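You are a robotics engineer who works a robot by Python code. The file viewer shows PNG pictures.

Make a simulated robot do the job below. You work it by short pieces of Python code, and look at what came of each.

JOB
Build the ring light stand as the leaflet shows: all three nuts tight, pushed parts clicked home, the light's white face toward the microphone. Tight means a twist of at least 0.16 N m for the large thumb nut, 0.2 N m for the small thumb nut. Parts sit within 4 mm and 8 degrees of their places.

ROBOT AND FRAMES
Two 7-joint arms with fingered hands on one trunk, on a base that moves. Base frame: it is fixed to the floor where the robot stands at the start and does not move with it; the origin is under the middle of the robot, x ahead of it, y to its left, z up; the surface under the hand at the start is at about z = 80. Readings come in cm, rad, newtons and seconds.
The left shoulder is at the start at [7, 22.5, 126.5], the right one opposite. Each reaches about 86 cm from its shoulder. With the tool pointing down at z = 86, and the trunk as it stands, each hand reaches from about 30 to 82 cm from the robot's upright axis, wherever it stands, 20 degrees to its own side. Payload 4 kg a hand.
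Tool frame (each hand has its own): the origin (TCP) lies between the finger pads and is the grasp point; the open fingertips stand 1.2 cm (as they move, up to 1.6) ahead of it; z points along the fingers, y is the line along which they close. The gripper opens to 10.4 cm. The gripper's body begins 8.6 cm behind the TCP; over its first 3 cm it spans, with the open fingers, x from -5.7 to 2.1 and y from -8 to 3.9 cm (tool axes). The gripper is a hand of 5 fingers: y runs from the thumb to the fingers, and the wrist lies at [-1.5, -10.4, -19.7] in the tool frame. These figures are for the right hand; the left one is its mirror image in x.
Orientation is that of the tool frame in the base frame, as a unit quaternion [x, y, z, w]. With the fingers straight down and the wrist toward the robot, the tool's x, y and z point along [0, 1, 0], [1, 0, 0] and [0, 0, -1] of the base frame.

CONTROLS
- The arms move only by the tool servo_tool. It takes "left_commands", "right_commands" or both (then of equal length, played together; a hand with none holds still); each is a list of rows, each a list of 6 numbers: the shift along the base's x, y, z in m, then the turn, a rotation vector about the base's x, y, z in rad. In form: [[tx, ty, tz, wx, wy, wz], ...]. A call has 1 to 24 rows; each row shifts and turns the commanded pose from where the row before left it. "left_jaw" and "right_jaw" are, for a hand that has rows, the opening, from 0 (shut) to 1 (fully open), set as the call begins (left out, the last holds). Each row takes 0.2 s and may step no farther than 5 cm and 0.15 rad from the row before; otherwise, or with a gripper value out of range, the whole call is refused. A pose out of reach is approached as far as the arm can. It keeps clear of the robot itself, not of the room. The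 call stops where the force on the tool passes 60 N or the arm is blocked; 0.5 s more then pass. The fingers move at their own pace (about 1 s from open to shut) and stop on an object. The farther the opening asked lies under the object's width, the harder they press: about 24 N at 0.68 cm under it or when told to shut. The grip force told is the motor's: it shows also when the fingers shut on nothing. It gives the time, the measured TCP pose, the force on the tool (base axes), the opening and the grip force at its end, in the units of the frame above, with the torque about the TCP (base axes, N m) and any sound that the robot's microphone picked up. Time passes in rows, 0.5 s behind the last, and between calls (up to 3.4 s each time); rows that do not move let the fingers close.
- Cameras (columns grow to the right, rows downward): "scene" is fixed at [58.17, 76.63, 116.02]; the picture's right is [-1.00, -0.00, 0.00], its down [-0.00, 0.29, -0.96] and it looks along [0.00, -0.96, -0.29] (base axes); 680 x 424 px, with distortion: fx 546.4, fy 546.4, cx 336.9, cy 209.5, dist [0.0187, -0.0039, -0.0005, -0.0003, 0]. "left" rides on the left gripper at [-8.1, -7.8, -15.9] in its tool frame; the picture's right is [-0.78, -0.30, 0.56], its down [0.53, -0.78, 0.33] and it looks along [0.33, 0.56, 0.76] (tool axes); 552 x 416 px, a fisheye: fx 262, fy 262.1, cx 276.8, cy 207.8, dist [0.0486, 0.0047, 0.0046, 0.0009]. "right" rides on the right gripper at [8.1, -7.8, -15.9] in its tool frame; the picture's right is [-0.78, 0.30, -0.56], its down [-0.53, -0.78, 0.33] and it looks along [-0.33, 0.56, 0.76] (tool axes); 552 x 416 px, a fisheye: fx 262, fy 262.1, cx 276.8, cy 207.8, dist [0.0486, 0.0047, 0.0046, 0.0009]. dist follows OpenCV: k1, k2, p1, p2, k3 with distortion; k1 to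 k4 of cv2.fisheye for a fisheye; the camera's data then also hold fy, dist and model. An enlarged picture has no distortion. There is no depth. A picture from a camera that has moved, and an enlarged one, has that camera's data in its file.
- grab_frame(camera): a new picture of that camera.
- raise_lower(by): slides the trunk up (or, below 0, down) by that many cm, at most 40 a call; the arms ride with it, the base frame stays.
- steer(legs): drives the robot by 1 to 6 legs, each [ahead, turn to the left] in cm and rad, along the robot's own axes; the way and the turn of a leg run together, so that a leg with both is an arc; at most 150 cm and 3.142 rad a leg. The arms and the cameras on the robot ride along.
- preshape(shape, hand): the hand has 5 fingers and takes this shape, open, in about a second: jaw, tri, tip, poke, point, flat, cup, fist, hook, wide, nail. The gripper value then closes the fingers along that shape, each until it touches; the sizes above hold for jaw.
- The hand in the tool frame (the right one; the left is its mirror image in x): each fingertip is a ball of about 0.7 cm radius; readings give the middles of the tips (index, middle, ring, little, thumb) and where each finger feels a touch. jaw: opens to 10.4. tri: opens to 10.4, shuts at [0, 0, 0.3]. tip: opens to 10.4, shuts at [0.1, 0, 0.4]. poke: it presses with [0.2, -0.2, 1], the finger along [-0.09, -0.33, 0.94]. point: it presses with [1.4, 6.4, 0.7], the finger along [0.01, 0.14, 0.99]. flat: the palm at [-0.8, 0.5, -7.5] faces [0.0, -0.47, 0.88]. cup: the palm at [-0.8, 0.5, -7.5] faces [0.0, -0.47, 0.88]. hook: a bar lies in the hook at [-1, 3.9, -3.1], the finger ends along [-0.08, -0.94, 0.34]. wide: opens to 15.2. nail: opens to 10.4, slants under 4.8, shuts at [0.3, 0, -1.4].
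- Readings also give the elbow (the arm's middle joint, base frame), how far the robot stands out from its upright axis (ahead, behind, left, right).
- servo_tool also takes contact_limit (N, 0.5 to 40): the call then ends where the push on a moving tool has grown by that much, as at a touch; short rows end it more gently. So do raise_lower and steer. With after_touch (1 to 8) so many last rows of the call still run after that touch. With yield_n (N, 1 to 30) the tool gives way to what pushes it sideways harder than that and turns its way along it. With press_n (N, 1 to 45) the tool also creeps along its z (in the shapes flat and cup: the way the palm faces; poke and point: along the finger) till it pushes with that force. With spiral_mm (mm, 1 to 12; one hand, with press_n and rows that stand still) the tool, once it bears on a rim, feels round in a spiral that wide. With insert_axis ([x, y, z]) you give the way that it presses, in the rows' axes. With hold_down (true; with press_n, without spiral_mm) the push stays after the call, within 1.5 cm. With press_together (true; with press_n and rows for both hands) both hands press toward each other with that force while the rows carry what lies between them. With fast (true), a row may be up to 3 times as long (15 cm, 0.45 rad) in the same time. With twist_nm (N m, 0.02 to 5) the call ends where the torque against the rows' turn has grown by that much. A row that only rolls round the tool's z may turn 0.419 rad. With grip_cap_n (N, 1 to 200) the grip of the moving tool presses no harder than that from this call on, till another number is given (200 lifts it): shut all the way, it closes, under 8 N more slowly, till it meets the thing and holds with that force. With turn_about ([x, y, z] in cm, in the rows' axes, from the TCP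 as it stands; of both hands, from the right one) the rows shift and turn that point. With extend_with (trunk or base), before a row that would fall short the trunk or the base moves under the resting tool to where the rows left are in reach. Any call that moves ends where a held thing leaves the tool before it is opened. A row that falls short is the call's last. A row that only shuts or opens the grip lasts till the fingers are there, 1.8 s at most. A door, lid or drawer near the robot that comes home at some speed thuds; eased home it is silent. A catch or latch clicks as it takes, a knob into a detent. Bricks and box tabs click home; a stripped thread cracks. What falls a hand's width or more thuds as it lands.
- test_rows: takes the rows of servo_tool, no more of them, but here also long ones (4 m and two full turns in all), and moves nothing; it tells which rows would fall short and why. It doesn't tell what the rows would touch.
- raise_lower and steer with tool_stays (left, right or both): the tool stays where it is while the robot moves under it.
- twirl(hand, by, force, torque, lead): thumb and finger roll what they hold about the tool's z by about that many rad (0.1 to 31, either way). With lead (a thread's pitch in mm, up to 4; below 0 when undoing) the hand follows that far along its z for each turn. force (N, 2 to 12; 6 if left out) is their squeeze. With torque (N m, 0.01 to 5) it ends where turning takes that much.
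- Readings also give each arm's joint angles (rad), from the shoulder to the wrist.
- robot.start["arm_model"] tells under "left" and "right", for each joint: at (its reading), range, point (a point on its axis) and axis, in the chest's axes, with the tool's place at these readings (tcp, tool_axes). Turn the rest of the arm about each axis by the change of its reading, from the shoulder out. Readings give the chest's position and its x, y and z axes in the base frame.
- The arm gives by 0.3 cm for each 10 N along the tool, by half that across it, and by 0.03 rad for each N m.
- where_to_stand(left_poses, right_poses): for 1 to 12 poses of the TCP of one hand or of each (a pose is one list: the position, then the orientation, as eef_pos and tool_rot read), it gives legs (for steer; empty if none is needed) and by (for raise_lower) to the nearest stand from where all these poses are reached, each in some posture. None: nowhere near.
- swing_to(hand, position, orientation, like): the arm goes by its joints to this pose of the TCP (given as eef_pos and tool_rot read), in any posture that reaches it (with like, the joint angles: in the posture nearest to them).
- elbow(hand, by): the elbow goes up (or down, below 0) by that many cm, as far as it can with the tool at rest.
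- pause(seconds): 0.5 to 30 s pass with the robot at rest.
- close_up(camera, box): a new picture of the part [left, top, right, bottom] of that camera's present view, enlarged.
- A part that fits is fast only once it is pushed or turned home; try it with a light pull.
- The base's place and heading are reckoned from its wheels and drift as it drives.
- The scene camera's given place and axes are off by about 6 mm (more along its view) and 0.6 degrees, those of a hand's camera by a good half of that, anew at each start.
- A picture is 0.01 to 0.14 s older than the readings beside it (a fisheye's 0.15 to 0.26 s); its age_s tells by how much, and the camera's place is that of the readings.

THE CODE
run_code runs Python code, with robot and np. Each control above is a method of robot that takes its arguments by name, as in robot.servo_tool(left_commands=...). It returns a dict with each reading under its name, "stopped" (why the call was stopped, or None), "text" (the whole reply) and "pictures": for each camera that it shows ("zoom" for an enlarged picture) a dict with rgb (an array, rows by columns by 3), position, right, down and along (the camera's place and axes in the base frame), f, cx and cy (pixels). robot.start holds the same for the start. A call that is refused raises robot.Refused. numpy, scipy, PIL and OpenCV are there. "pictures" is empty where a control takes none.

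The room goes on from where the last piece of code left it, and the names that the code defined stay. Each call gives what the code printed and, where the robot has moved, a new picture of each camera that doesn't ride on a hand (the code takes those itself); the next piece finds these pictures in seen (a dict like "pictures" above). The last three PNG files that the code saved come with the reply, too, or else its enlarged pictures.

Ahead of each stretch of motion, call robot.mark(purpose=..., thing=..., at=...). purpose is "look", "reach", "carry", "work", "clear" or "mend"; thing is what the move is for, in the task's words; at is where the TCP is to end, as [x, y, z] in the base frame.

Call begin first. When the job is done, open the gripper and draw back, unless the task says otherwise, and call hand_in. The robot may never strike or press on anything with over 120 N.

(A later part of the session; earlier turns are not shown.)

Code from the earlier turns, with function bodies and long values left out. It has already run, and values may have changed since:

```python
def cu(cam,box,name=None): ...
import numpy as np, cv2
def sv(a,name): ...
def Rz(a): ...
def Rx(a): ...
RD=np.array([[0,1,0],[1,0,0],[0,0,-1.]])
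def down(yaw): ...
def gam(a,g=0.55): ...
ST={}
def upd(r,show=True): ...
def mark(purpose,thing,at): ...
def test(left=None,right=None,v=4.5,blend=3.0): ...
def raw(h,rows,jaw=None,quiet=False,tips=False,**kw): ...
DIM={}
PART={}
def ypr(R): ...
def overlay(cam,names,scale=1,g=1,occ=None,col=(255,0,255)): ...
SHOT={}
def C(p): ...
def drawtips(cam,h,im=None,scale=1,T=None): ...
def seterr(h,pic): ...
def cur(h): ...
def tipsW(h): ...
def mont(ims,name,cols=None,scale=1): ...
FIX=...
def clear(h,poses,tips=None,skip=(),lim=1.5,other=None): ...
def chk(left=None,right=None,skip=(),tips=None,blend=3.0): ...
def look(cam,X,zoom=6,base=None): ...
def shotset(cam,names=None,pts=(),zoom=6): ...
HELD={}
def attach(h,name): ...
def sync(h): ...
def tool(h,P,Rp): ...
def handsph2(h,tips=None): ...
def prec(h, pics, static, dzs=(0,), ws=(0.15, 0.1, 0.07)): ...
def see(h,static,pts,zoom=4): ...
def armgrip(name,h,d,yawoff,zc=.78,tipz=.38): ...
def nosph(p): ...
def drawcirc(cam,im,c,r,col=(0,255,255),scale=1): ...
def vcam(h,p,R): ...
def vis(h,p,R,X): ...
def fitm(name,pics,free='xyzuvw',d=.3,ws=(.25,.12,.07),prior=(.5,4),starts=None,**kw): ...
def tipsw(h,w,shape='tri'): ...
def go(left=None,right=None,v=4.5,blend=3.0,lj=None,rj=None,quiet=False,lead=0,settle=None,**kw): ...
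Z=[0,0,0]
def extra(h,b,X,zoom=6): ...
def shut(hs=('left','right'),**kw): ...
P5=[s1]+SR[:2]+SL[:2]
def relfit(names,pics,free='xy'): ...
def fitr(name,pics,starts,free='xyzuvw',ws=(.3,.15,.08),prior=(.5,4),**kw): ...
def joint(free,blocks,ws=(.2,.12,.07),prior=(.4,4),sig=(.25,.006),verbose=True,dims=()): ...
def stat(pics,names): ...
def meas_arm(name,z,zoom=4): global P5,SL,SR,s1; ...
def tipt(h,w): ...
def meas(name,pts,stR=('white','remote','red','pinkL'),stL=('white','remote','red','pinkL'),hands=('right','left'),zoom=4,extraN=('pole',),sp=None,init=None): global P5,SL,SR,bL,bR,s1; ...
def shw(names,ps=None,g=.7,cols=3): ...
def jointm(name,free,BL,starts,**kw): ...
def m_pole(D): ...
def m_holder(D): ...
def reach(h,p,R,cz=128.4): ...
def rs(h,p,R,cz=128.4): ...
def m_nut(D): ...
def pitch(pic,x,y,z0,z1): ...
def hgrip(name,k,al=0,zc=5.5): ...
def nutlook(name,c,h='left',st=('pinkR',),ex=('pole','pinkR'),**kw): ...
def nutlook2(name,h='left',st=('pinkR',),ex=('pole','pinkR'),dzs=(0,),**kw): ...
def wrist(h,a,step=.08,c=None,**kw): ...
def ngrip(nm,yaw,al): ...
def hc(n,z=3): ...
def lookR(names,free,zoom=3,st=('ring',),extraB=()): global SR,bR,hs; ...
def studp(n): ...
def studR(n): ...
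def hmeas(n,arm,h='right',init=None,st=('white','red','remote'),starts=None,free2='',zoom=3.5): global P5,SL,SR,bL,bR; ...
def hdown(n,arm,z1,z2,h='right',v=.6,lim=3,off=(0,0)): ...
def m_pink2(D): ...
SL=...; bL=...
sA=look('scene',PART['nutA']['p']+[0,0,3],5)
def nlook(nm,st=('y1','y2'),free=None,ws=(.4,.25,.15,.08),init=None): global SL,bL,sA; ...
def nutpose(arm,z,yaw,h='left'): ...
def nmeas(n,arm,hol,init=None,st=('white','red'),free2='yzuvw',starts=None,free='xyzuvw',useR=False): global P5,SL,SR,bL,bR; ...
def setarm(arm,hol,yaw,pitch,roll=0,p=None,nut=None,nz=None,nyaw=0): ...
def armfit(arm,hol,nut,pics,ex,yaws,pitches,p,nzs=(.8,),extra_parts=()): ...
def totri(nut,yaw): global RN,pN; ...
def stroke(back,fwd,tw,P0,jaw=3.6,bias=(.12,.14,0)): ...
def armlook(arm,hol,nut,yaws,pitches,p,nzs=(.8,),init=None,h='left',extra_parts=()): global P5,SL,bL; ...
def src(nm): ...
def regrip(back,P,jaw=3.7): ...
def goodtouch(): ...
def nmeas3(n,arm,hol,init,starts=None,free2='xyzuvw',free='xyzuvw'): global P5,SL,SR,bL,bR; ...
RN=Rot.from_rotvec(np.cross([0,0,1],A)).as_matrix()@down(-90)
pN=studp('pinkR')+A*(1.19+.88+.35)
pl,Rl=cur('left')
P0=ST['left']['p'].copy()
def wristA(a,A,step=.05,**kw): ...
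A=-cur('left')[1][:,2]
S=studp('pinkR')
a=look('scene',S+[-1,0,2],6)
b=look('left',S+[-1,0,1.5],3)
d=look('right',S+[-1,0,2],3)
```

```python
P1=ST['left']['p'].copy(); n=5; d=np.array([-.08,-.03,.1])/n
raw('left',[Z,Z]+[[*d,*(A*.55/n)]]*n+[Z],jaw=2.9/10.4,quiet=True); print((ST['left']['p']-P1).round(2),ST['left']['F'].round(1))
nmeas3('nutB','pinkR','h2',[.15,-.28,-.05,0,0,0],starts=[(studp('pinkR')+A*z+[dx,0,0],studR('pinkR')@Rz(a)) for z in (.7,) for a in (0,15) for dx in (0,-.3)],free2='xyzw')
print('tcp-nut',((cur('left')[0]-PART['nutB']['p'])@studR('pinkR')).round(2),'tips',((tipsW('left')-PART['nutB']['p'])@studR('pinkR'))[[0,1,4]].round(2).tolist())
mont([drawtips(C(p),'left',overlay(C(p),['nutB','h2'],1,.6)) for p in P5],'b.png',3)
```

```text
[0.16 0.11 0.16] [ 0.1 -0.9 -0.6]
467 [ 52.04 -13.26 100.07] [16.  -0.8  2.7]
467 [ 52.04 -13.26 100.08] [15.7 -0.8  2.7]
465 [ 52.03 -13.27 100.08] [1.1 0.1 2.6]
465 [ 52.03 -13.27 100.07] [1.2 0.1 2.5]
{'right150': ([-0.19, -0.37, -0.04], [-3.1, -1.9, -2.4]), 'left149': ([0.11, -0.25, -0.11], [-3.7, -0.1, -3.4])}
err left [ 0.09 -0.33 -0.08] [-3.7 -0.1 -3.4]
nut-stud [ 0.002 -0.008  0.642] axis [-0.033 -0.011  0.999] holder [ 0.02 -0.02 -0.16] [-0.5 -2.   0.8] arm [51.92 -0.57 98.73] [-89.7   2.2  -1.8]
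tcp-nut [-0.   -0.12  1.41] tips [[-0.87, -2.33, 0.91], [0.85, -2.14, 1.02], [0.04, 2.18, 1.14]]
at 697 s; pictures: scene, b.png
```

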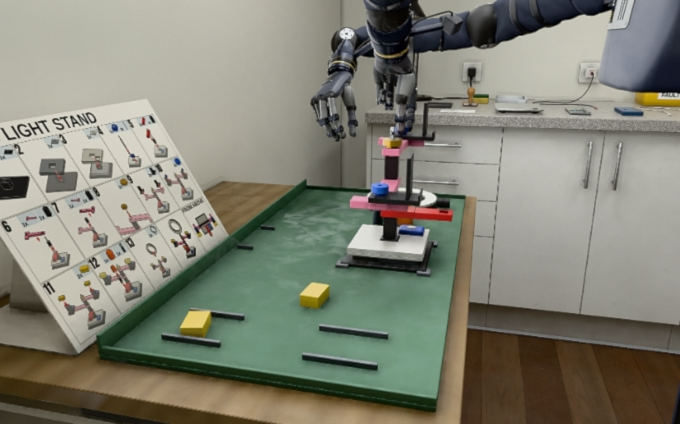

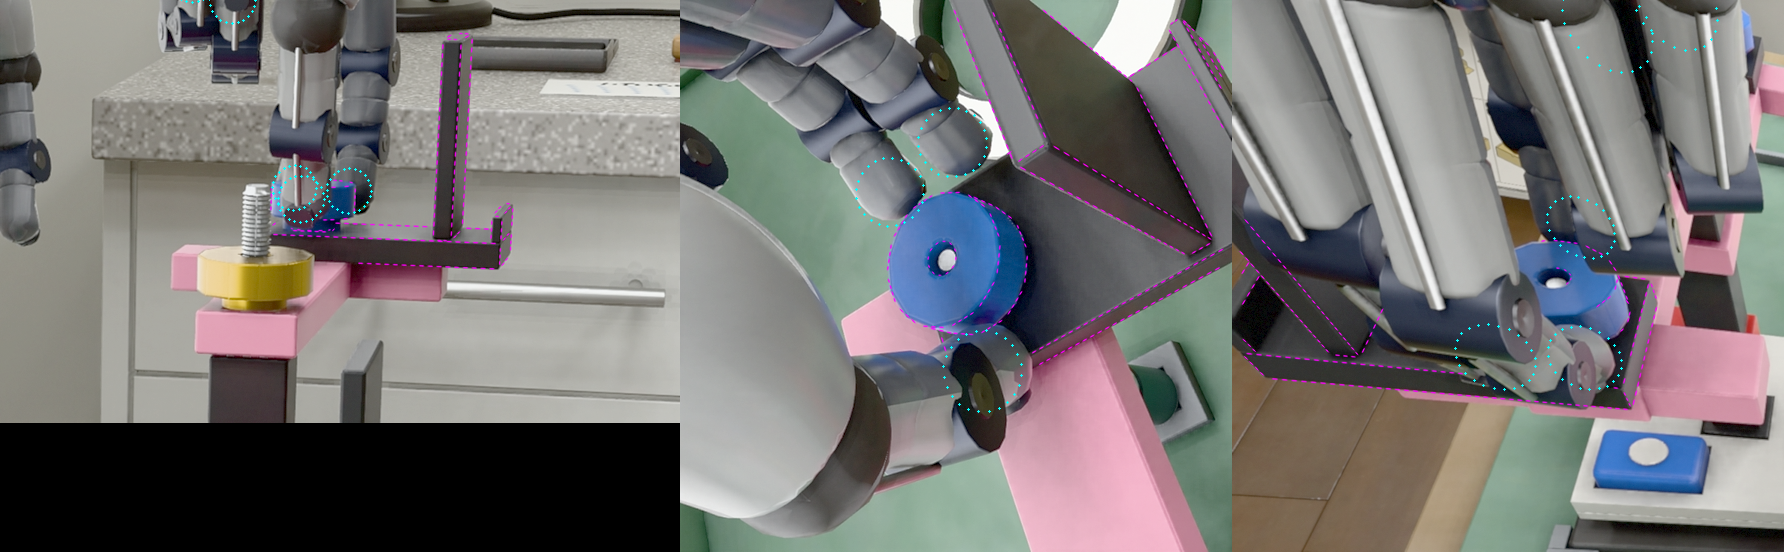

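```python
raw('left',[[0,.03,-.08],[0,.03,-.08],Z],quiet=True); print((ST['left']['p']-P0).round(2),ST['left']['F'].round(1))
upd(robot.servo_tool(left_commands=[[0.]*6],left_jaw=0.0,grip_cap_n=24))
if goodtouch() and np.linalg.norm(ST['left']['F'])<5:
    r=wristA(.58,A,step=.05,twist_nm=.31,contact_limit=7); goodtouch()
```

```text
[ 0.11 -0.11  0.01] [ 0.2 -1.2  0.1]
touch [[-0.68, 1.11, 0.43], [0.68, 1.19, 0.41], None, None, [0.1, -1.22, 0.22]] F [-0.6  0.3 -0.7] M [-0.02  0.01  0.02]
left p [ 52.17 -13.52 101.39] ypr [-122.6    2.1   -1.6] F [-0.1  0.1  0.9] M [-0.04  0.01  0.32] w 1.54 g 24.3 q [ 1.51  0.06 -1.7   1.33  2.08 -1.09 -1.03] el [ 48.  23. 126.]
  tips [[-0.87, 1.67, 0.37], [0.96, 1.31, 0.36], [2.67, -0.42, -6.61], [3.72, -0.51, -7.02], [-0.1, -1.6, 0.2]]
   t: 702.9 | left_mean force: [0.26, -0.59, 0.93] | left_touch: [[-0.68, 1.34, 0.52], [0.56, 1.07, 0.36], -, -, [-0.15, -1.07, 0.18]] | right_mean force: [-0.14, -0.15, 0.34] | left joints allow a turn about the tool's z of: [1.047, -0.698] | chest position: [7.98, -1.86, 128.2]
touch [[-0.68, 1.34, 0.52], [0.56, 1.07, 0.36], None, None, [-0.15, -1.07, 0.18]] F [-0.1  0.1  0.9] M [-0.04  0.01  0.32]
at 703 s; pictures: scene
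```

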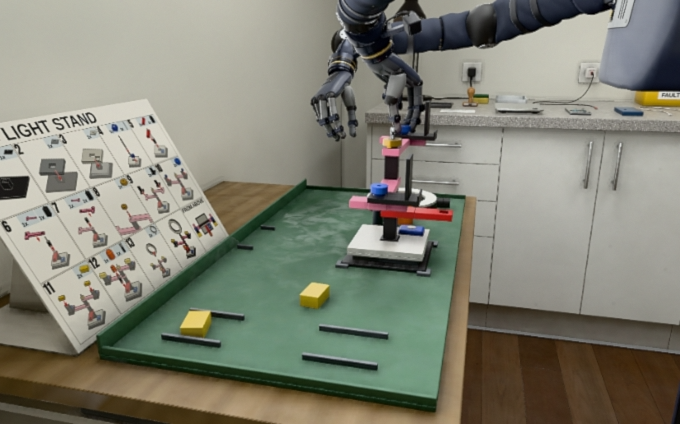

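```python
ims=[cu('scene',b)['rgb'] for b in ([30,268,135,338],[90,238,185,305],[140,205,235,272])]
ims+= [look('scene',PART[n]['p']+[0,0,.9],6)['rgb'] for n in ('y1','y2')]
mont([gam(i,.85) for i in ims],'b.png',3)
import os; print([f for f in os.listdir('.') if f.endswith('.png')])
print(DIM.get('yellow'),DIM['holder'])
```

```text
['a1.png', 'scene_leaf.png', 'a.png', 'right_leaf.png', 'c.png', 'n.png', 'right_top.png', 'z.png', 'left.png', 'left_top.png', 'left_leaf.png', 'b.png', 'right.png']
{'a': np.float64(2.8016431559716417), 'b': np.float64(4.421855299562642), 't': np.float64(1.7189302772325545)} {'x0': np.float64(-6.003304013112626), 'x1': np.float64(1.3540575374432986), 'w': np.float64(3.944251023125389), 't': np.float64(0.7701990172099606), 'h': np.float64(1.3138554450459292), 'ux': np.float64(-4.21625211655641), 'ut': np.float64(0.5396265122739845), 'uw': np.float64(3.5420083740273958), 'uz': np.float64(6.800159664898774), 'lt': 0.3, 'lz': np.float64(1.5880555630376938), 'sl': 0.0}
at 703 s; pictures: b.png
```

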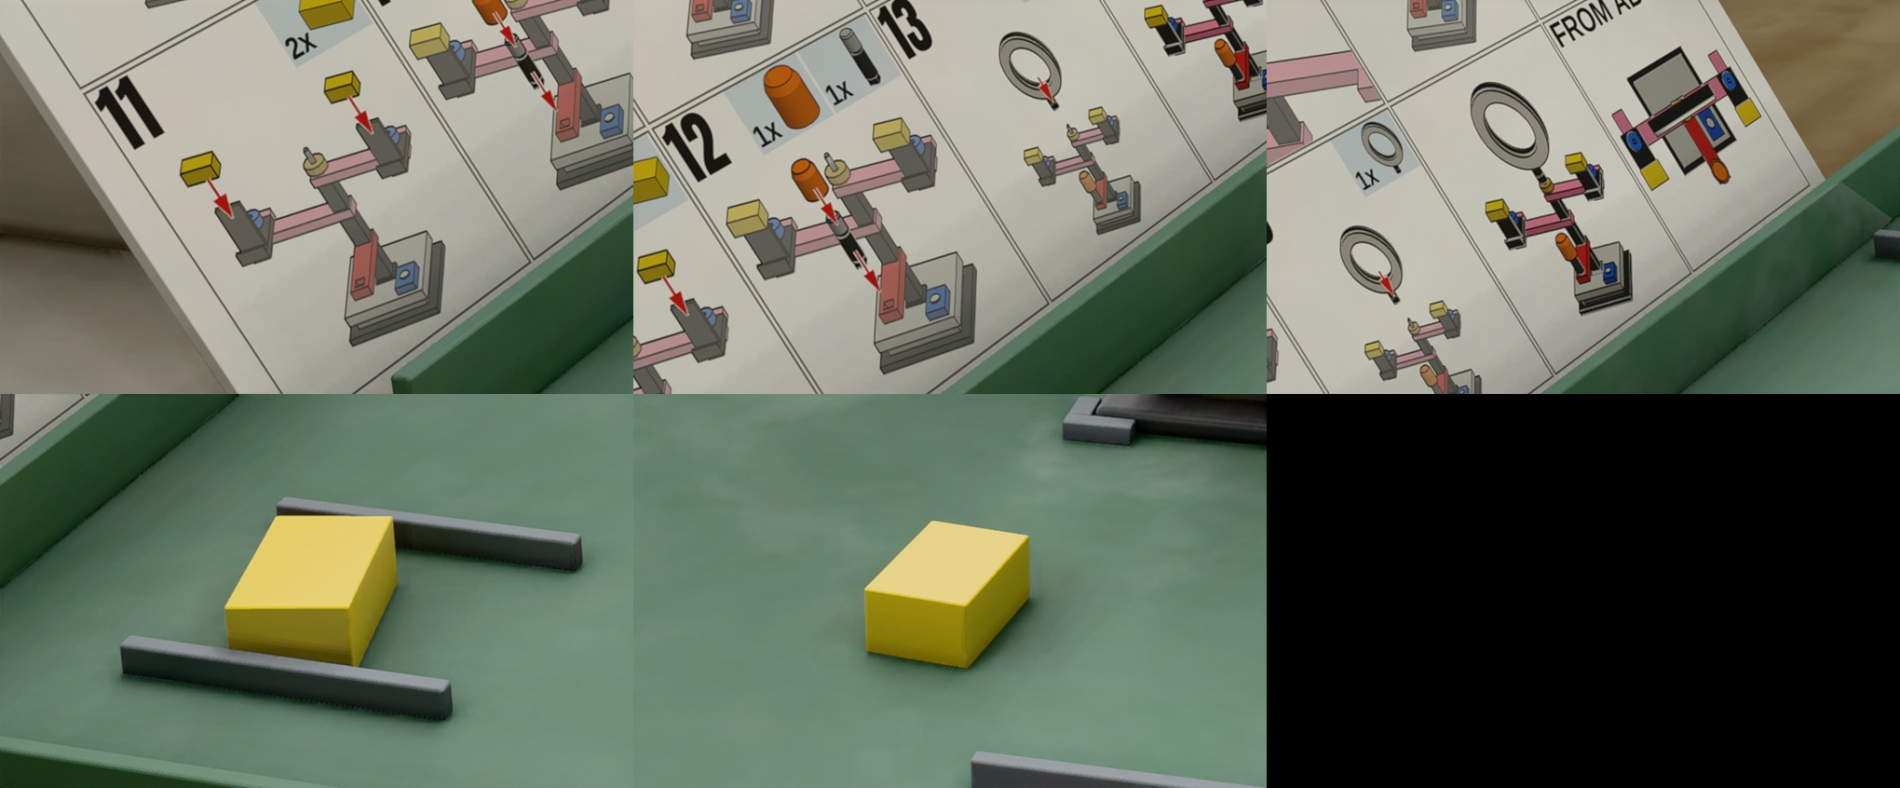

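```python
print([l for l in ST['r']['text'].split('\n') if 'trunk' in l or 'stands' in l])
print(DIM['white'],DIM['base'],DIM['steel'],PART['white']['p'].round(2),PART['base']['p'].round(2),ypr(PART['base']['R']))
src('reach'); 
def uptop(h): return PART[h]['p']+PART[h]['R']@[DIM['holder']['ux'],0,DIM['holder']['uz']]
print(uptop('h1').round(2),uptop('h2').round(2))
for nm,p in [('h1',uptop('h1')+[-.6,0,1.5]),('h2',uptop('h2')+[-.6,0,1.5]),('y2',PART['y2']['p']+[0,0,1.3]),('y1',PART['y1']['p']+[0,0,1.3])]:
    for yaw in (0,-90):
        print(nm,yaw,[(al,np.round(rs('left',p,Rz(yaw+(0 if nm[0]=='h' else ypr(PART[nm]['R'])[0]))@Rx(al)@RD),2).tolist()) for al in (-30,-15,0,15,30)])
```

```text
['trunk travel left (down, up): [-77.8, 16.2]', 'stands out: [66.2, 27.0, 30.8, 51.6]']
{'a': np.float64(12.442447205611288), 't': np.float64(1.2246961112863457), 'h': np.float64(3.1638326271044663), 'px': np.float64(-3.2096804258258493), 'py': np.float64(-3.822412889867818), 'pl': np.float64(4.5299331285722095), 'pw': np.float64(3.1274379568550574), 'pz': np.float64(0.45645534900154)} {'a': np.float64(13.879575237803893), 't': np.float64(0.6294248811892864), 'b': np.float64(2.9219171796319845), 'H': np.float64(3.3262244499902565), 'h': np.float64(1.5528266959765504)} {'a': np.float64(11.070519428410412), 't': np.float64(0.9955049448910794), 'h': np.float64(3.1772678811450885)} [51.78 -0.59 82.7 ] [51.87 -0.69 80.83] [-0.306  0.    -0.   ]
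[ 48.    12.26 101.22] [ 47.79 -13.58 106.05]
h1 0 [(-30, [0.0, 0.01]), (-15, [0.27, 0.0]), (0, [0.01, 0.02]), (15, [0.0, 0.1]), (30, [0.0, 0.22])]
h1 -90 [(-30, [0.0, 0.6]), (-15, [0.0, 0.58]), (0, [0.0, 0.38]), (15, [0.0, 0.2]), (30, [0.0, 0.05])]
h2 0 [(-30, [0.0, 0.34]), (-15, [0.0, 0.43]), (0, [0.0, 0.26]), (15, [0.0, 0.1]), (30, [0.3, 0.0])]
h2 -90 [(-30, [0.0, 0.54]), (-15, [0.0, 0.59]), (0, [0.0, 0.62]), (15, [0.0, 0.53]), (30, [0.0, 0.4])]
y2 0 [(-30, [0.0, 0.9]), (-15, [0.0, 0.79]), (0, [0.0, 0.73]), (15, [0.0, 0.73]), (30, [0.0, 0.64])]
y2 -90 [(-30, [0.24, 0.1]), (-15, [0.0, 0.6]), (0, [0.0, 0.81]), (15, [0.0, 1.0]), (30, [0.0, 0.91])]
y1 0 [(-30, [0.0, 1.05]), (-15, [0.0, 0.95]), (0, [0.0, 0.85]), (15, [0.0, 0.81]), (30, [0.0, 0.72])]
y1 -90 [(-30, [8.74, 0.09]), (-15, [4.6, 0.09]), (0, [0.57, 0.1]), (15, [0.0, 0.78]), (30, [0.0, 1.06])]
at 703 s; pictures: none, as the robot has not moved
```

```python
for nm,p in [('h1',uptop('h1')+[-.6,0,1.5]),('h2',uptop('h2')+[-.6,0,1.5])]:
  for cz in (128.4,138):
    for yaw in (0,90,180):
        print(nm,cz,yaw,[(al,np.round(rs('left',p,Rz(yaw)@Rx(al)@RD,cz),2).tolist()) for al in (-30,-15,0,15,30)])
for nm in ('y1','y2'):
    p=PART[nm]['p']+[0,0,1.3]
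    for cz in (128.4,138):
      for yaw in (0,90,180):
        print(nm,cz,yaw,[(al,np.round(rs('left',p,Rz(yaw+ypr(PART[nm]['R'])[0])@Rx(al)@RD,cz),2).tolist()) for al in (-30,-15,0,15,30)])
print({k:v for k,v in FIX.items() if 'rail' in k})
```

```text
h1 128.4 0 [(-30, [0.0, 0.01]), (-15, [0.27, 0.0]), (0, [0.01, 0.02]), (15, [0.0, 0.1]), (30, [0.0, 0.22])]
h1 128.4 90 [(-30, [0.0, 0.05]), (-15, [3.05, 0.0]), (0, [4.3, 0.0]), (15, [0.0, 0.13]), (30, [0.0, 0.25])]
h1 128.4 180 [(-30, [0.0, 0.19]), (-15, [0.0, 0.28]), (0, [0.0, 0.34]), (15, [0.0, 0.38]), (30, [0.0, 0.4])]
h1 138 0 [(-30, [0.0, 0.18]), (-15, [0.0, 0.14]), (0, [0.0, 0.16]), (15, [0.0, 0.23]), (30, [0.0, 0.31])]
h1 138 90 [(-30, [0.0, 0.19]), (-15, [0.0, 0.03]), (0, [2.48, 0.0]), (15, [0.0, 0.05]), (30, [0.0, 0.27])]
h1 138 180 [(-30, [0.0, 0.24]), (-15, [0.0, 0.34]), (0, [0.0, 0.41]), (15, [0.0, 0.45]), (30, [0.01, 0.4])]
h2 128.4 0 [(-30, [0.0, 0.34]), (-15, [0.0, 0.43]), (0, [0.0, 0.26]), (15, [0.0, 0.1]), (30, [0.3, 0.0])]
h2 128.4 90 [(-30, [11.98, 0.0]), (-15, [7.6, 0.0]), (0, [3.1, 0.0]), (15, [1.68, 0.0]), (30, [3.22, 0.0])]
h2 128.4 180 [(-30, [3.61, 0.0]), (-15, [0.0, 0.01]), (0, [0.0, 0.2]), (15, [0.0, 0.37]), (30, [0.0, 0.5])]
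h2 138 0 [(-30, [0.0, 0.44]), (-15, [0.0, 0.39]), (0, [0.0, 0.28]), (15, [0.0, 0.11]), (30, [0.22, 0.0])]
h2 138 90 [(-30, [2.73, 0.0]), (-15, [1.46, 0.0]), (0, [3.24, 0.0]), (15, [1.75, 0.0]), (30, [3.25, 0.0])]
h2 138 180 [(-30, [4.12, 0.0]), (-15, [0.37, 0.0]), (0, [0.0, 0.19]), (15, [0.0, 0.36]), (30, [0.0, 0.49])]
y1 128.4 0 [(-30, [0.0, 1.05]), (-15, [0.0, 0.95]), (0, [0.0, 0.85]), (15, [0.0, 0.81]), (30, [0.0, 0.72])]
y1 128.4 90 [(-30, [0.0, 0.43]), (-15, [0.0, 0.43]), (0, [0.0, 0.3]), (15, [3.47, 0.09]), (30, [7.49, 0.09])]
y1 128.4 180 [(-30, [9.47, 0.09]), (-15, [8.04, 0.09]), (0, [7.22, 0.01]), (15, [7.08, 0.09]), (30, [7.63, 0.09])]
y1 138 0 [(-30, [0.0, 0.64]), (-15, [0.0, 0.82]), (0, [0.0, 0.8]), (15, [0.0, 0.76]), (30, [0.0, 0.62])]
y1 138 90 [(-30, [0.0, 0.39]), (-15, [0.63, 0.09]), (0, [3.5, 0.09]), (15, [7.01, 0.09]), (30, [10.89, 0.09])]
y1 138 180 [(-30, [12.87, 0.09]), (-15, [11.32, 0.09]), (0, [10.45, 0.09]), (15, [10.36, 0.0]), (30, [11.02, 0.09])]
y2 128.4 0 [(-30, [0.0, 0.9]), (-15, [0.0, 0.79]), (0, [0.0, 0.73]), (15, [0.0, 0.73]), (30, [0.0, 0.64])]
y2 128.4 90 [(-30, [0.0, 0.43]), (-15, [0.0, 0.33]), (0, [0.0, 0.18]), (15, [0.0, 0.08]), (30, [0.0, 0.02])]
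y2 128.4 180 [(-30, [0.0, 0.14]), (-15, [0.0, 0.23]), (0, [0.0, 0.0]), (15, [0.0, 0.06]), (30, [0.0, 0.16])]
y2 138 0 [(-30, [0.0, 0.86]), (-15, [0.0, 0.84]), (0, [0.0, 0.91]), (15, [0.0, 0.85]), (30, [0.0, 0.72])]
y2 138 90 [(-30, [0.0, 0.44]), (-15, [0.0, 0.43]), (0, [0.0, 0.35]), (15, [0.0, 0.26]), (30, [1.44, 0.09])]
y2 138 180 [(-30, [3.42, 0.09]), (-15, [1.97, 0.09]), (0, [1.47, 0.0]), (15, [1.66, 0.09]), (30, [2.84, 0.09])]
{'rail1': (51.4, 35.0, 9.3, 0.5, 80, 81.9), 'rail2': (51.4, 27.9, 9.3, 0.5, 80, 81.9), 'rail3': (71, 35, 8.4, 0.5, 80, 81.9), 'rail4': (71, 27.9, 8.4, 0.5, 80, 81.9), 'rail5': (77.7, -8.2, 3.4, 0.5, 80, 81.9), 'rail6': (77.7, 3.8, 3.4, 0.5, 80, 81.9)}
at 703 s; pictures: none, as the robot has not moved
```

```python
def ygrip(nm,dy=0):
    R=Rz(ypr(PART[nm]['R'])[0]+dy)@RD; return PART[nm]['p']+[0,0,.92+.35],R
pg,Rg=ygrip('y1'); pl,Rl=cur('left')
wl=[(pl+[.2,0,2.8],Rz(8)@Rl),(np.array([58,-8,108.]),down(-90)),(np.array([67,15,102.]),down(-30)),(pg+[-.3,-.5,8],Rg),(pg+[0,0,3.2],Rg)]
chk(wl,tips=tipsw('left',4.4),blend=2.5); r=test(wl,blend=2.5)
clear('left',[(pg,Rg)],tipsw('left',4.4))
```

```text
clear left {'pinkR': (1.16, 'index8', 0), 'nutB': (0.85, 'thumb8', 0), 'h2': (0.31, 'index8', 0)}
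23 rows: every row is in reach
left fingertips at the last pose, as now bent (base frame): [[78.8, 13.7, 84.8], [78.5, 15.6, 84.9], [76.8, 17.2, 91.8], [76.7, 18.3, 92.2], [75.6, 14.5, 85.0]]
clear left {'y1': (0.75, 'index8', 0), 'floor': (0.19, 'index8', 0), 'rail3': (0.84, 'middle7', 0)}
at 703 s; pictures: scene
```

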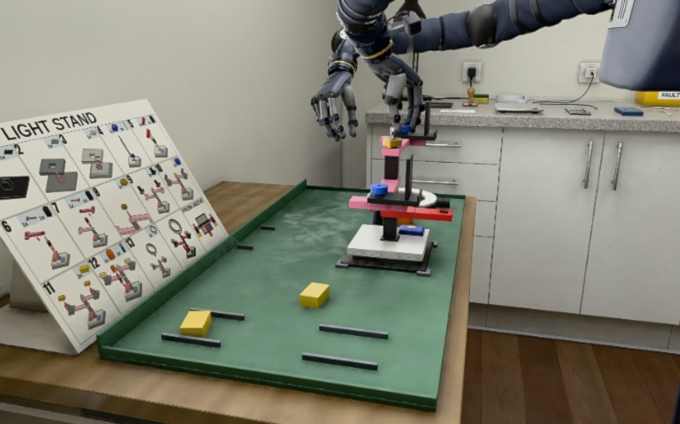

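```python
mark('clear','small thumb nut (right)',wl[0][0])
raw('left',[Z,Z],jaw=3.4/10.4,quiet=True); print(ST['left']['F'].round(1))
mark('reach','yellow clamp',pg)
go(wl,v=4.5,blend=2.5,lj=4.4/10.4)
def ylook(nm,st,free,init=None,zoom=4):
    global bL,SL,sA
    old=SHOT[bL['shot']].copy() if init is None else np.array(init,float)
    bL,SL=shotset('left',list(st),pts=[PART[nm]['p']+[0,0,1]],zoom=zoom); SHOT[bL['shot']]=old
    sA=look('scene',PART[nm]['p']+[0,0,1.5],6); sA['occ']=list(PART)
    joint(free,[(SL[0],nm),(sA,nm)]+stat(SL,st),ws=(.5,.3,.15,.08),prior=(.4,8)); seterr('left',bL)
    mont([drawtips(C(p),'left',overlay(C(p),[nm],1,.8)) for p in (SL[0],sA)],'b.png',2,scale=1.4)
    print('tips in block frame',((tipsW('left')-PART[nm]['p'])@PART[nm]['R'])[[0,1,4]].round(2).tolist())
ylook('y1',['y2'],{},init=[.1,-.1,0,0,0,0])
```

```text
[ 0.1 -0.3  0.6]
left p [71.84 31.64 85.2 ] ypr [13.7  0.3 -0.4] F [-0.6  0.6  0.7] M [ 0.02 -0.01 -0.02] w 4.15 g 0.2 q [ 1.42  0.74 -2.1   1.34  0.77 -0.65  1.47] el [ 40.  44. 124.]
   t: 710.3 | left_mean force: [-0.17, -0.2, -0.14] | right_mean force: [-0.2, 0.22, 0.03] | left joints allow a turn about the tool's z of: [0.349, -1.745] | chest position: [7.86, -1.83, 128.49]
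score 87 {'left151': ([0.08, -0.05, -0.08], [0.0, -0.2, -2.8])} {}
err left [ 0.11 -0.07 -0.08] [ 0.  -0.2 -2.8]
tips in block frame [[2.93, -0.53, 3.95], [2.97, 1.19, 4.01], [-2.87, 0.24, 4.14]]
at 710 s; pictures: scene, b.png
```

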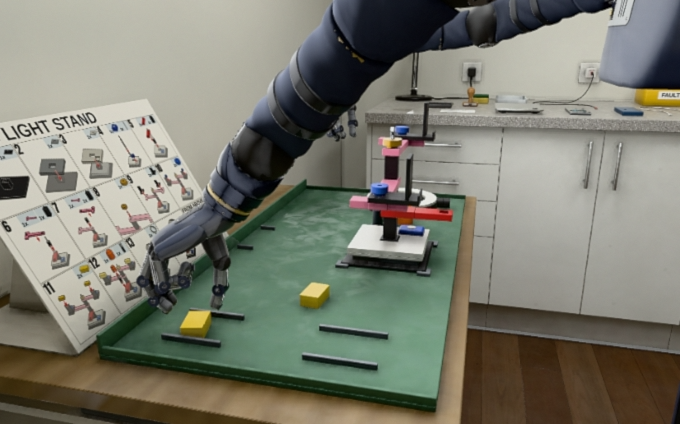

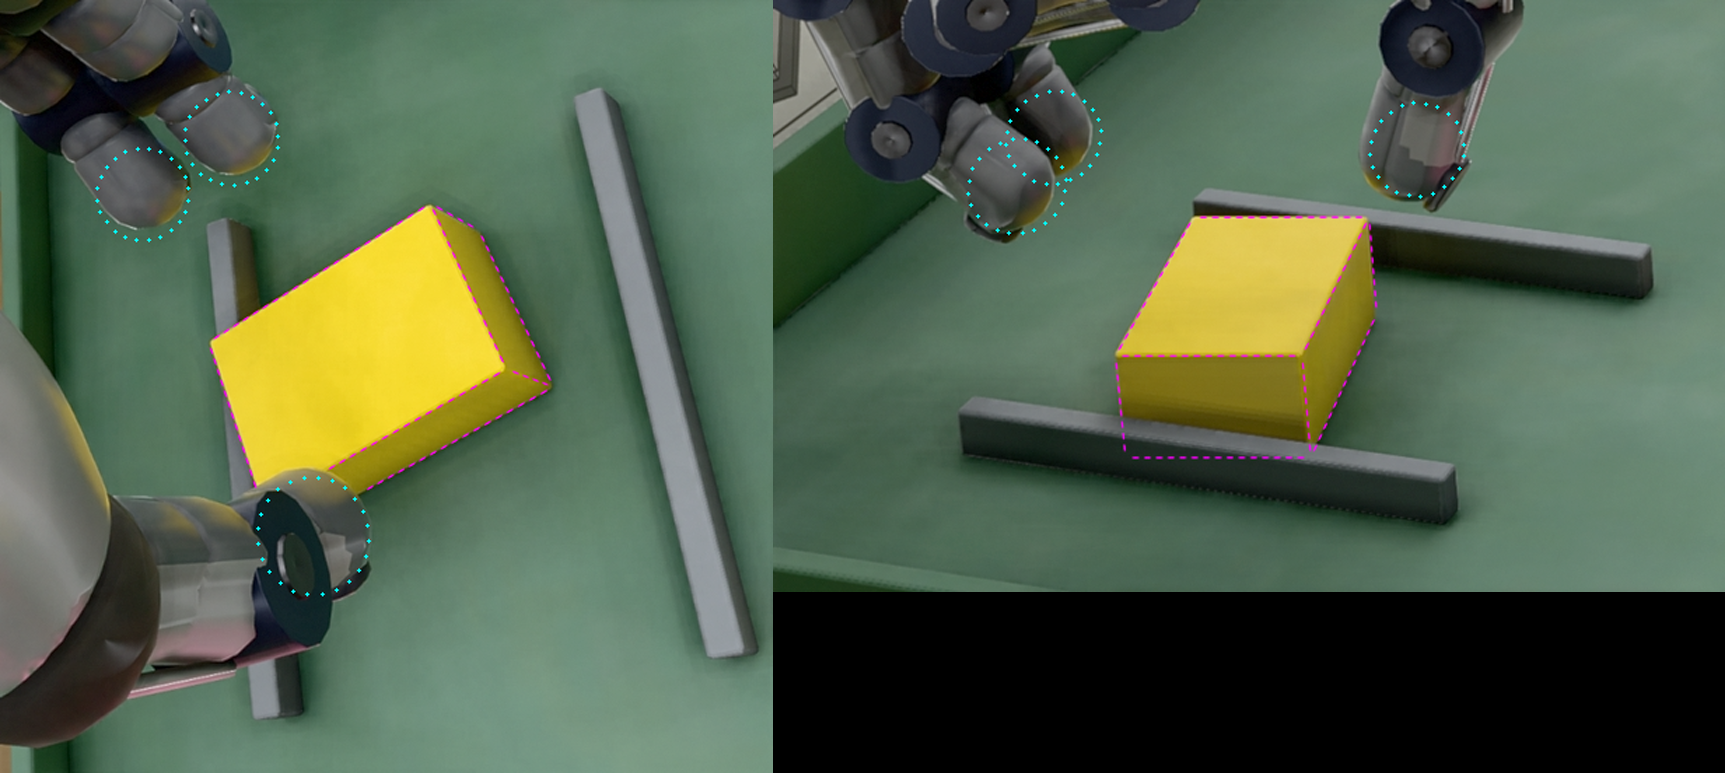

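```python
pg,Rg=ygrip('y1'); pg=pg+[0,0,.13]
go([(pg+[0,0,1.5],Rg),(pg,Rg)],v=.8,blend=.5,contact_limit=4)
ylook('y1',['y2'],{})
```

```text
left p [71.78 31.59 82.29] ypr [14.4 -0.3 -0.2] F [ 0.1 -0.5 -0.8] M [-0.02 -0.    0.  ] w 4.15 g 0.0 q [ 1.36  0.7  -2.11  1.28  0.7  -0.62  1.55] el [ 40.  43. 122.]
   t: 712.7 | left_mean force: [0.25, 0.19, -0.11] | right_mean force: [0.14, -0.15, 0.01] | left joints allow a turn about the tool's z of: [0.524, -1.571] | chest position: [7.82, -1.9, 128.32]
score 60 {'left152': ([0.12, -0.2, -0.17], [-2.1, -0.9, -0.1])} {}
err left [ 0.13 -0.23 -0.19] [-2.1 -0.9 -0.1]
tips in block frame [[2.77, -0.94, 0.96], [2.78, 0.78, 1.01], [-3.04, -0.25, 1.09]]
at 713 s; pictures: scene, b.png
```

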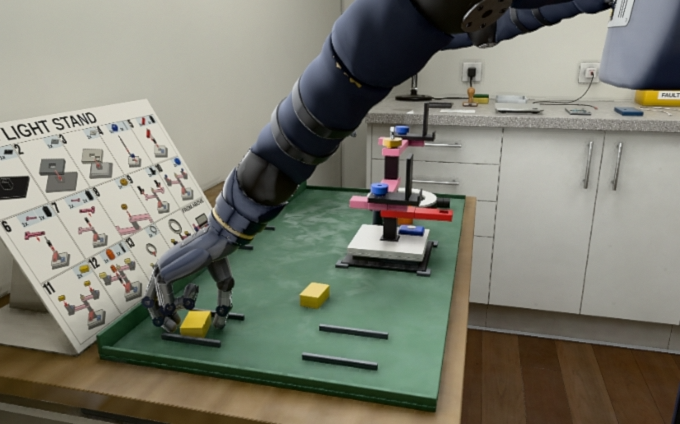

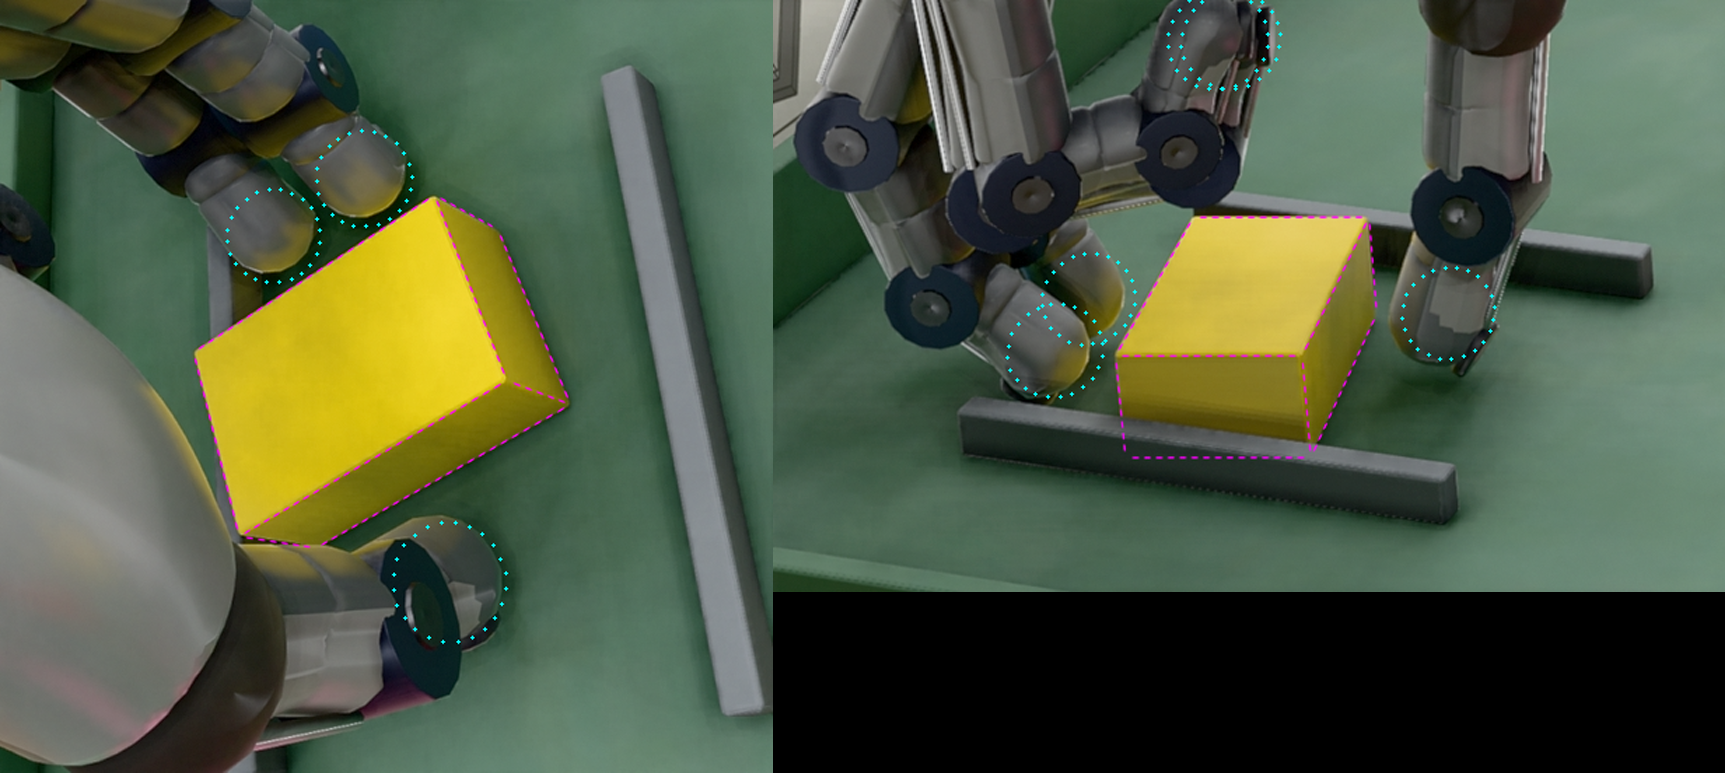

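```python
shut(['left'],grip_cap_n=22)
ylook('y1',['y2'],{'y1':'xyzuvw'}); attach('left','y1')
pl,Rl=cur('left'); pk=np.array([62,8,105.]); Rk=Rz(6)@Rx(30)@RD
wl=[(pl+[0,0,3],Rl),(np.array([68,22,97.]),Rz(10)@Rx(15)@RD),(pk,Rk)]
chk(wl,skip=('y1',)); r=test(wl); print(rs('left',pk,Rk))
if 'every row' in r['text'] and ST['left']['g']>8:
    mark('carry','yellow clamp',uptop('h2')+[-.6,0,.5])
    go(wl,v=4.5); sync('left')
    z=look('scene',PART['y1']['p'],6); mont([gam(z['rgb'],.7),overlay(C(z),['y1'],1,.7)],'b.png',2,scale=1.35)
```

```text
left p [71.82 31.43 82.16] ypr [14.5 -0.3 -0.4] F [-0.5  0.3  1. ] M [-0.01 -0.02  0.01] w 1.9 g 22.5 q [ 1.36  0.7  -2.11  1.28  0.7  -0.62  1.55] el [ 40.  43. 122.]
  tips [[-0.92, 1.76, 0.46], [0.8, 1.84, 0.3], [2.54, -0.72, -6.16], [3.52, -0.72, -6.73], [-0.09, -2.03, 0.3]]
   t: 714.4 | left_mean force: [0.17, -0.15, -0.08] | left_touch: [[-0.94, 1.27, 0.42], [0.87, 1.28, 0.44], -, -, [-0.09, -1.49, 0.31]] | right_mean force: [0.07, -0.16, 0.13] | left joints allow a turn about the tool's z of: [0.524, -1.571] | chest position: [7.81, -1.91, 128.32]
y1 [71.716 31.635 80.932] [11.18  0.51  0.16]
score 45 {'left153': ([0.03, -0.04, -0.1], [-2.1, -0.2, 0.1])} {}
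err left [ 0.04 -0.07 -0.12] [-2.1 -0.2  0.1]
tips in block frame [[1.8, -0.86, 0.87], [1.78, 0.86, 1.02], [-2.03, -0.26, 0.98]]
clear left {'floor': (0.08, 'held', 0), 'rail3': (0.67, 'held', 0), 'rail4': (1.04, 'held', 0)}
13 rows: every row is in reach
left fingertips at the last pose, as now bent (base frame): [[63.8, -7.3, 104.3], [64.1, -5.8, 105.2], [61.4, -7.4, 111.7], [61.5, -6.7, 112.7], [60.2, -6.1, 104.9]]
(0.0, 0.03)
left p [ 62.15   8.06 104.9 ] ypr [ 5.9  0.5 30.1] F [-0.2 -0.1  0.5] M [ 0.01  0.   -0.01] w 1.88 g 21.7 q [ 1.81  0.17 -2.01  1.71  1.11 -1.64  1.48] el [ 47.  26. 135.]
   t: 717.6 | left_mean force: [0.16, -0.02, 0.14] | left_touch: [[-0.89, 1.32, 0.41], [0.88, 1.31, 0.34], -, -, [0.01, -1.44, 0.37]] | right_mean force: [0.02, 0.29, 0.05] | left joints allow a turn about the tool's z of: [2.793, -1.396] | chest position: [7.84, -1.97, 128.32]
at 718 s; pictures: scene, b.png
```

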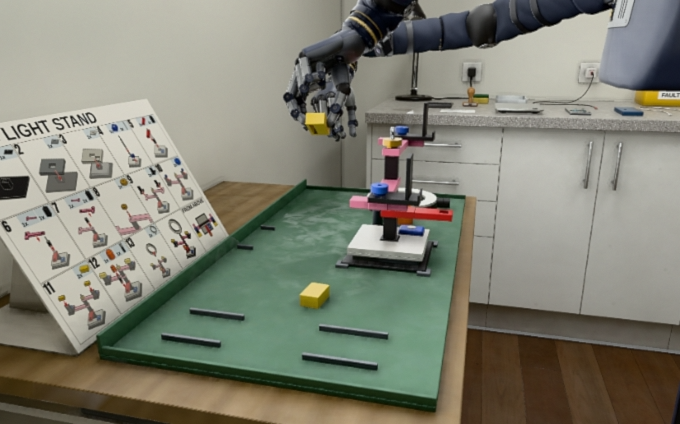

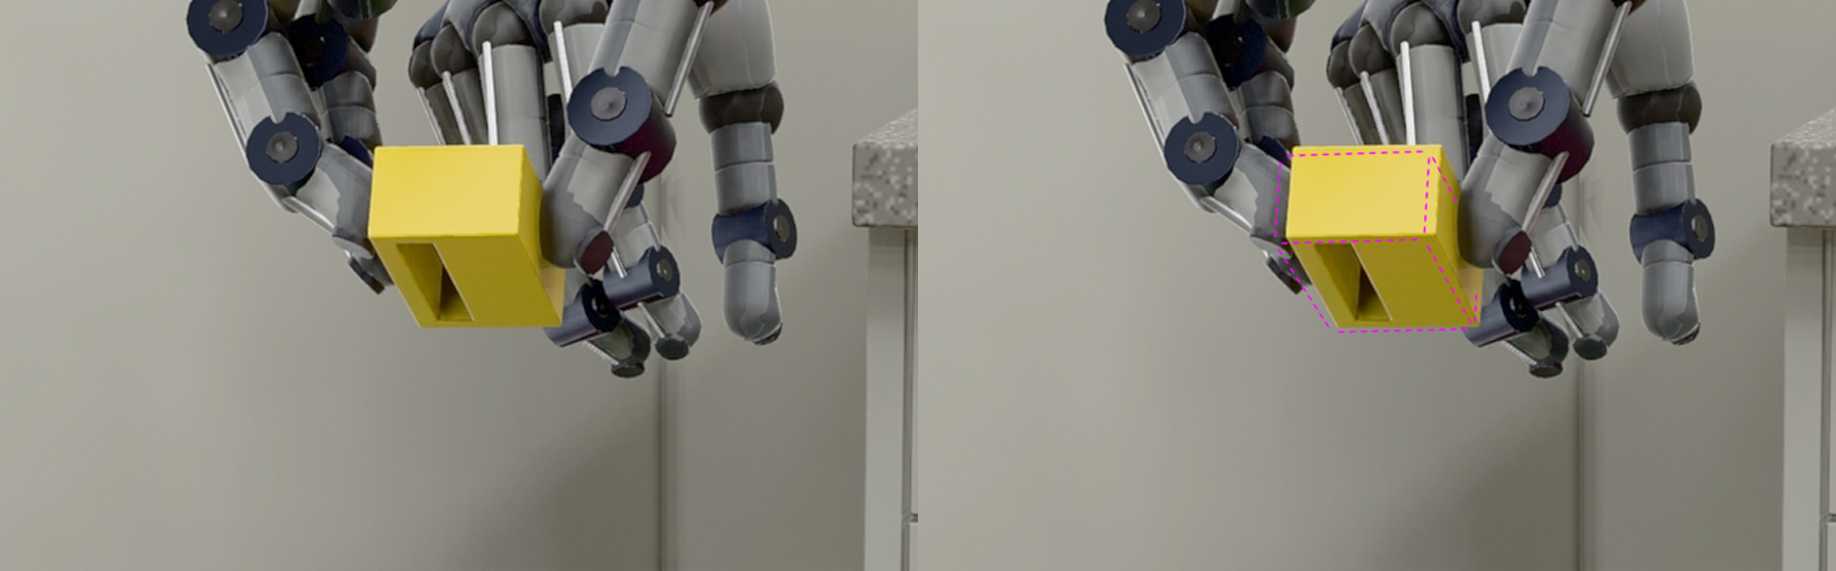

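```python
big=cv2.resize(gam(z['rgb'],.7)[90:260,250:450],None,fx=6,fy=6,interpolation=cv2.INTER_CUBIC); sv(big,'a.png')
bL,SL=shotset('left',[],pts=[PART['y1']['p']+PART['y1']['R']@[0,0,.8]],zoom=4); SHOT[bL['shot']]=np.array([-.1,0,.05,0,0,0.])
z['occ']=list(PART); q=PART['y1']['p'].copy(); Rq=PART['y1']['R'].copy()
jointm('y1','xyzuvw',[(z,'y1'),(SL[0],'y1')],[(q+d,Rq) for d in ([0,0,0],[-.2,0,.1])],ws=(.4,.25,.15,.08),prior=(.5,5)); seterr('left',bL); old=HELD['left']; attach('left','y1'); print(old[1].round(2),HELD['left'][1].round(2),ypr(old[2].T@HELD['left'][2]).round(1))
mont([overlay(C(p),['y1'],1,.7) for p in (z,SL[0])],'b.png',2,scale=1.35)
```

```text
44 [ 61.92   8.72 103.9 ] [ 4.5  2.2 31.1]
44 [ 61.91   8.73 103.9 ] [ 4.5  2.2 31.1]
{'left154': ([0.02, 0.02, 0.03], [0.3, 0.8, -1.4])}
err left [0.04 0.01 0.03] [ 0.3  0.8 -1.4]
[0.06 0.   1.3 ] [-0.06 -0.16  1.3 ] [1.4 0.  0.4]
at 718 s; pictures: a.png, b.png
```

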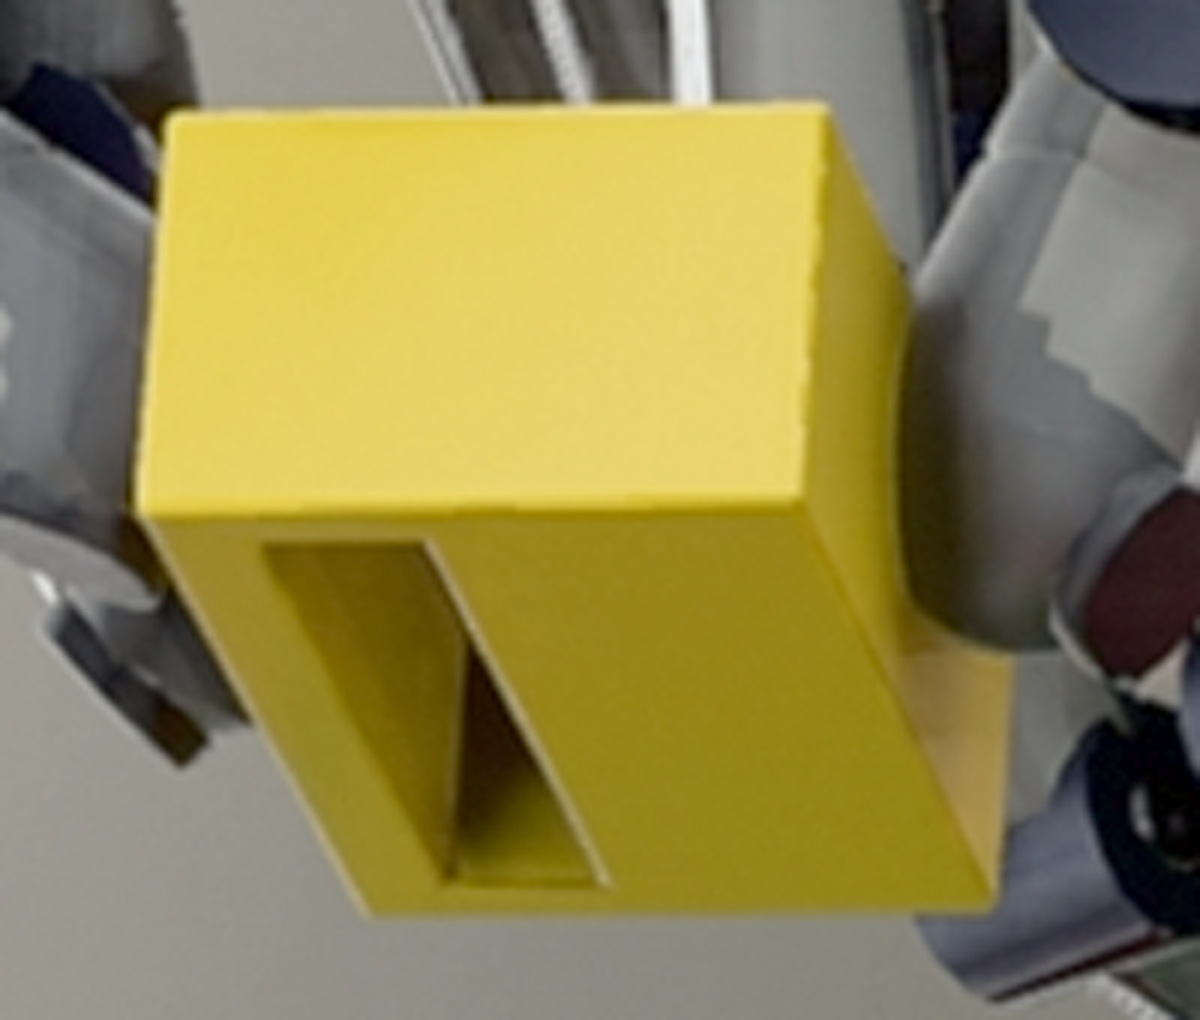

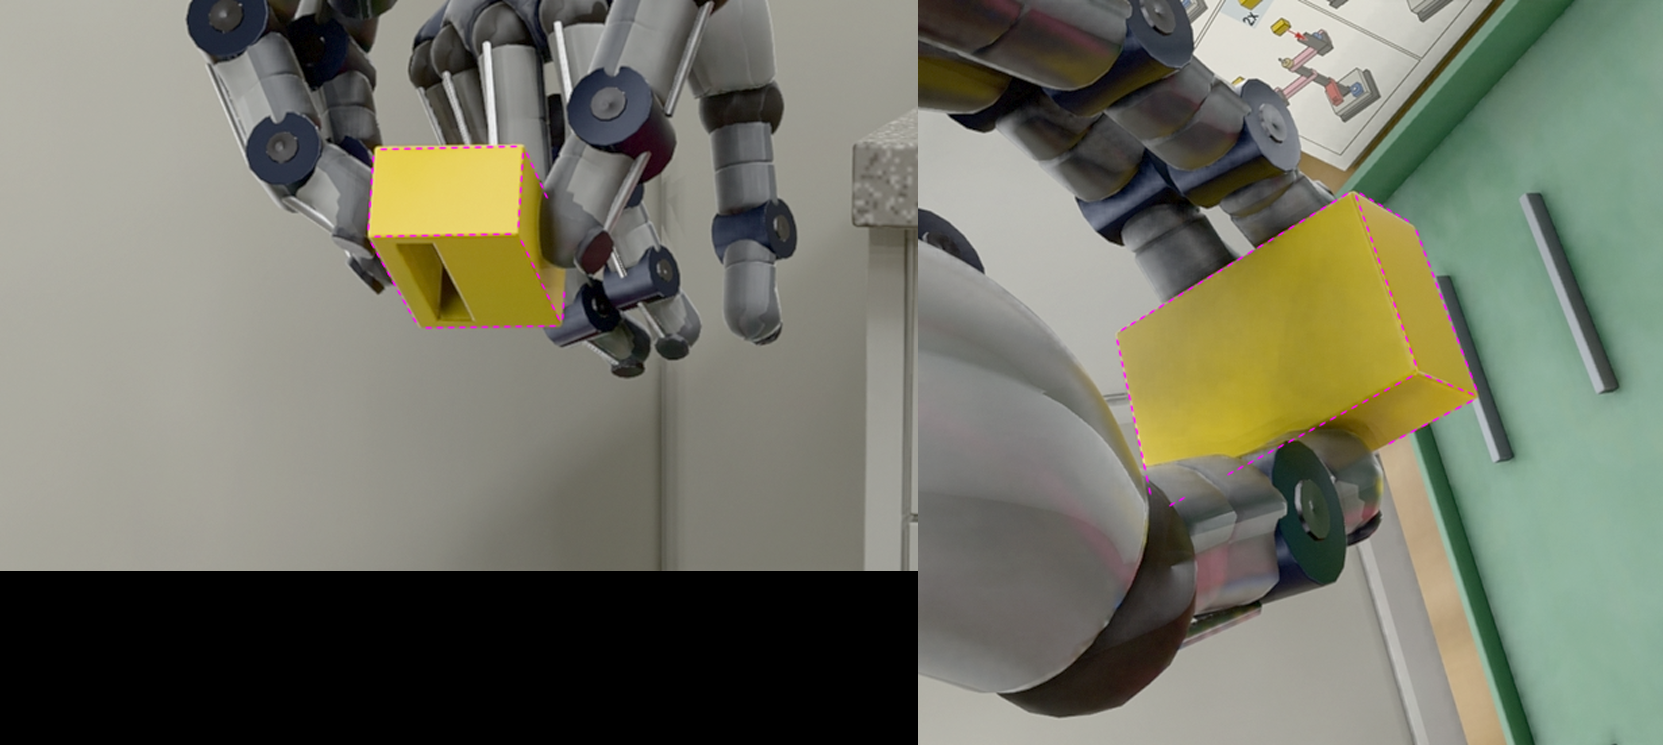

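```python
Hm=cv2.getPerspectiveTransform(np.float32([[138,514],[805,502],[998,912],[366,918]]),np.float32([[1.4,2.21],[-1.4,2.21],[-1.4,-2.21],[1.4,-2.21]]))
print(cv2.perspectiveTransform(np.float32([[[260,542],[430,540],[610,888],[440,888]]]),Hm).round(2))
SLX=.62
def ypose(hol,gap):
    H=PART[hol]; return H['p']+H['R']@[DIM['holder']['ux']-SLX,0,DIM['holder']['uz']+gap],H['R']
pt_,Rt_=tool('left',*ypose('h2',.8)); print(pt_.round(2),ypr(Rt_@RD.T).round(1),rs('left',pt_,Rt_))
wl=[(np.array([54,-6,110.]),Rz(3)@Rx(10)@RD),(pt_+[0,0,2.0],Rt_),(pt_,Rt_)]
chk(wl,skip=('y1',),blend=2); r=test(wl,blend=2)
vis('right',*cur('right'),[uptop('h2')])
```

```text
[[[ 0.95  1.9 ]
  [ 0.23  1.89]
  [ 0.25 -1.89]
  [ 1.   -1.87]]]
[ 47.3  -13.6  108.15] [ 1.7 -1.   2.1] (0.0, 0.23)
clear left {'h2': (0.91, 'held', 29)}
11 rows: every row is in reach
left fingertips at the last pose, as now bent (base frame): [[44.2, -25.4, 107.8], [44.7, -23.6, 107.9], [42.6, -21.9, 114.8], [42.8, -20.7, 115.5], [40.8, -23.8, 107.9]]
[ 65.6 -24.5  97.6] [ 60.5 -30.7 115.2] [[39.0, 59.0]] [False]
at 718 s; pictures: scene
```

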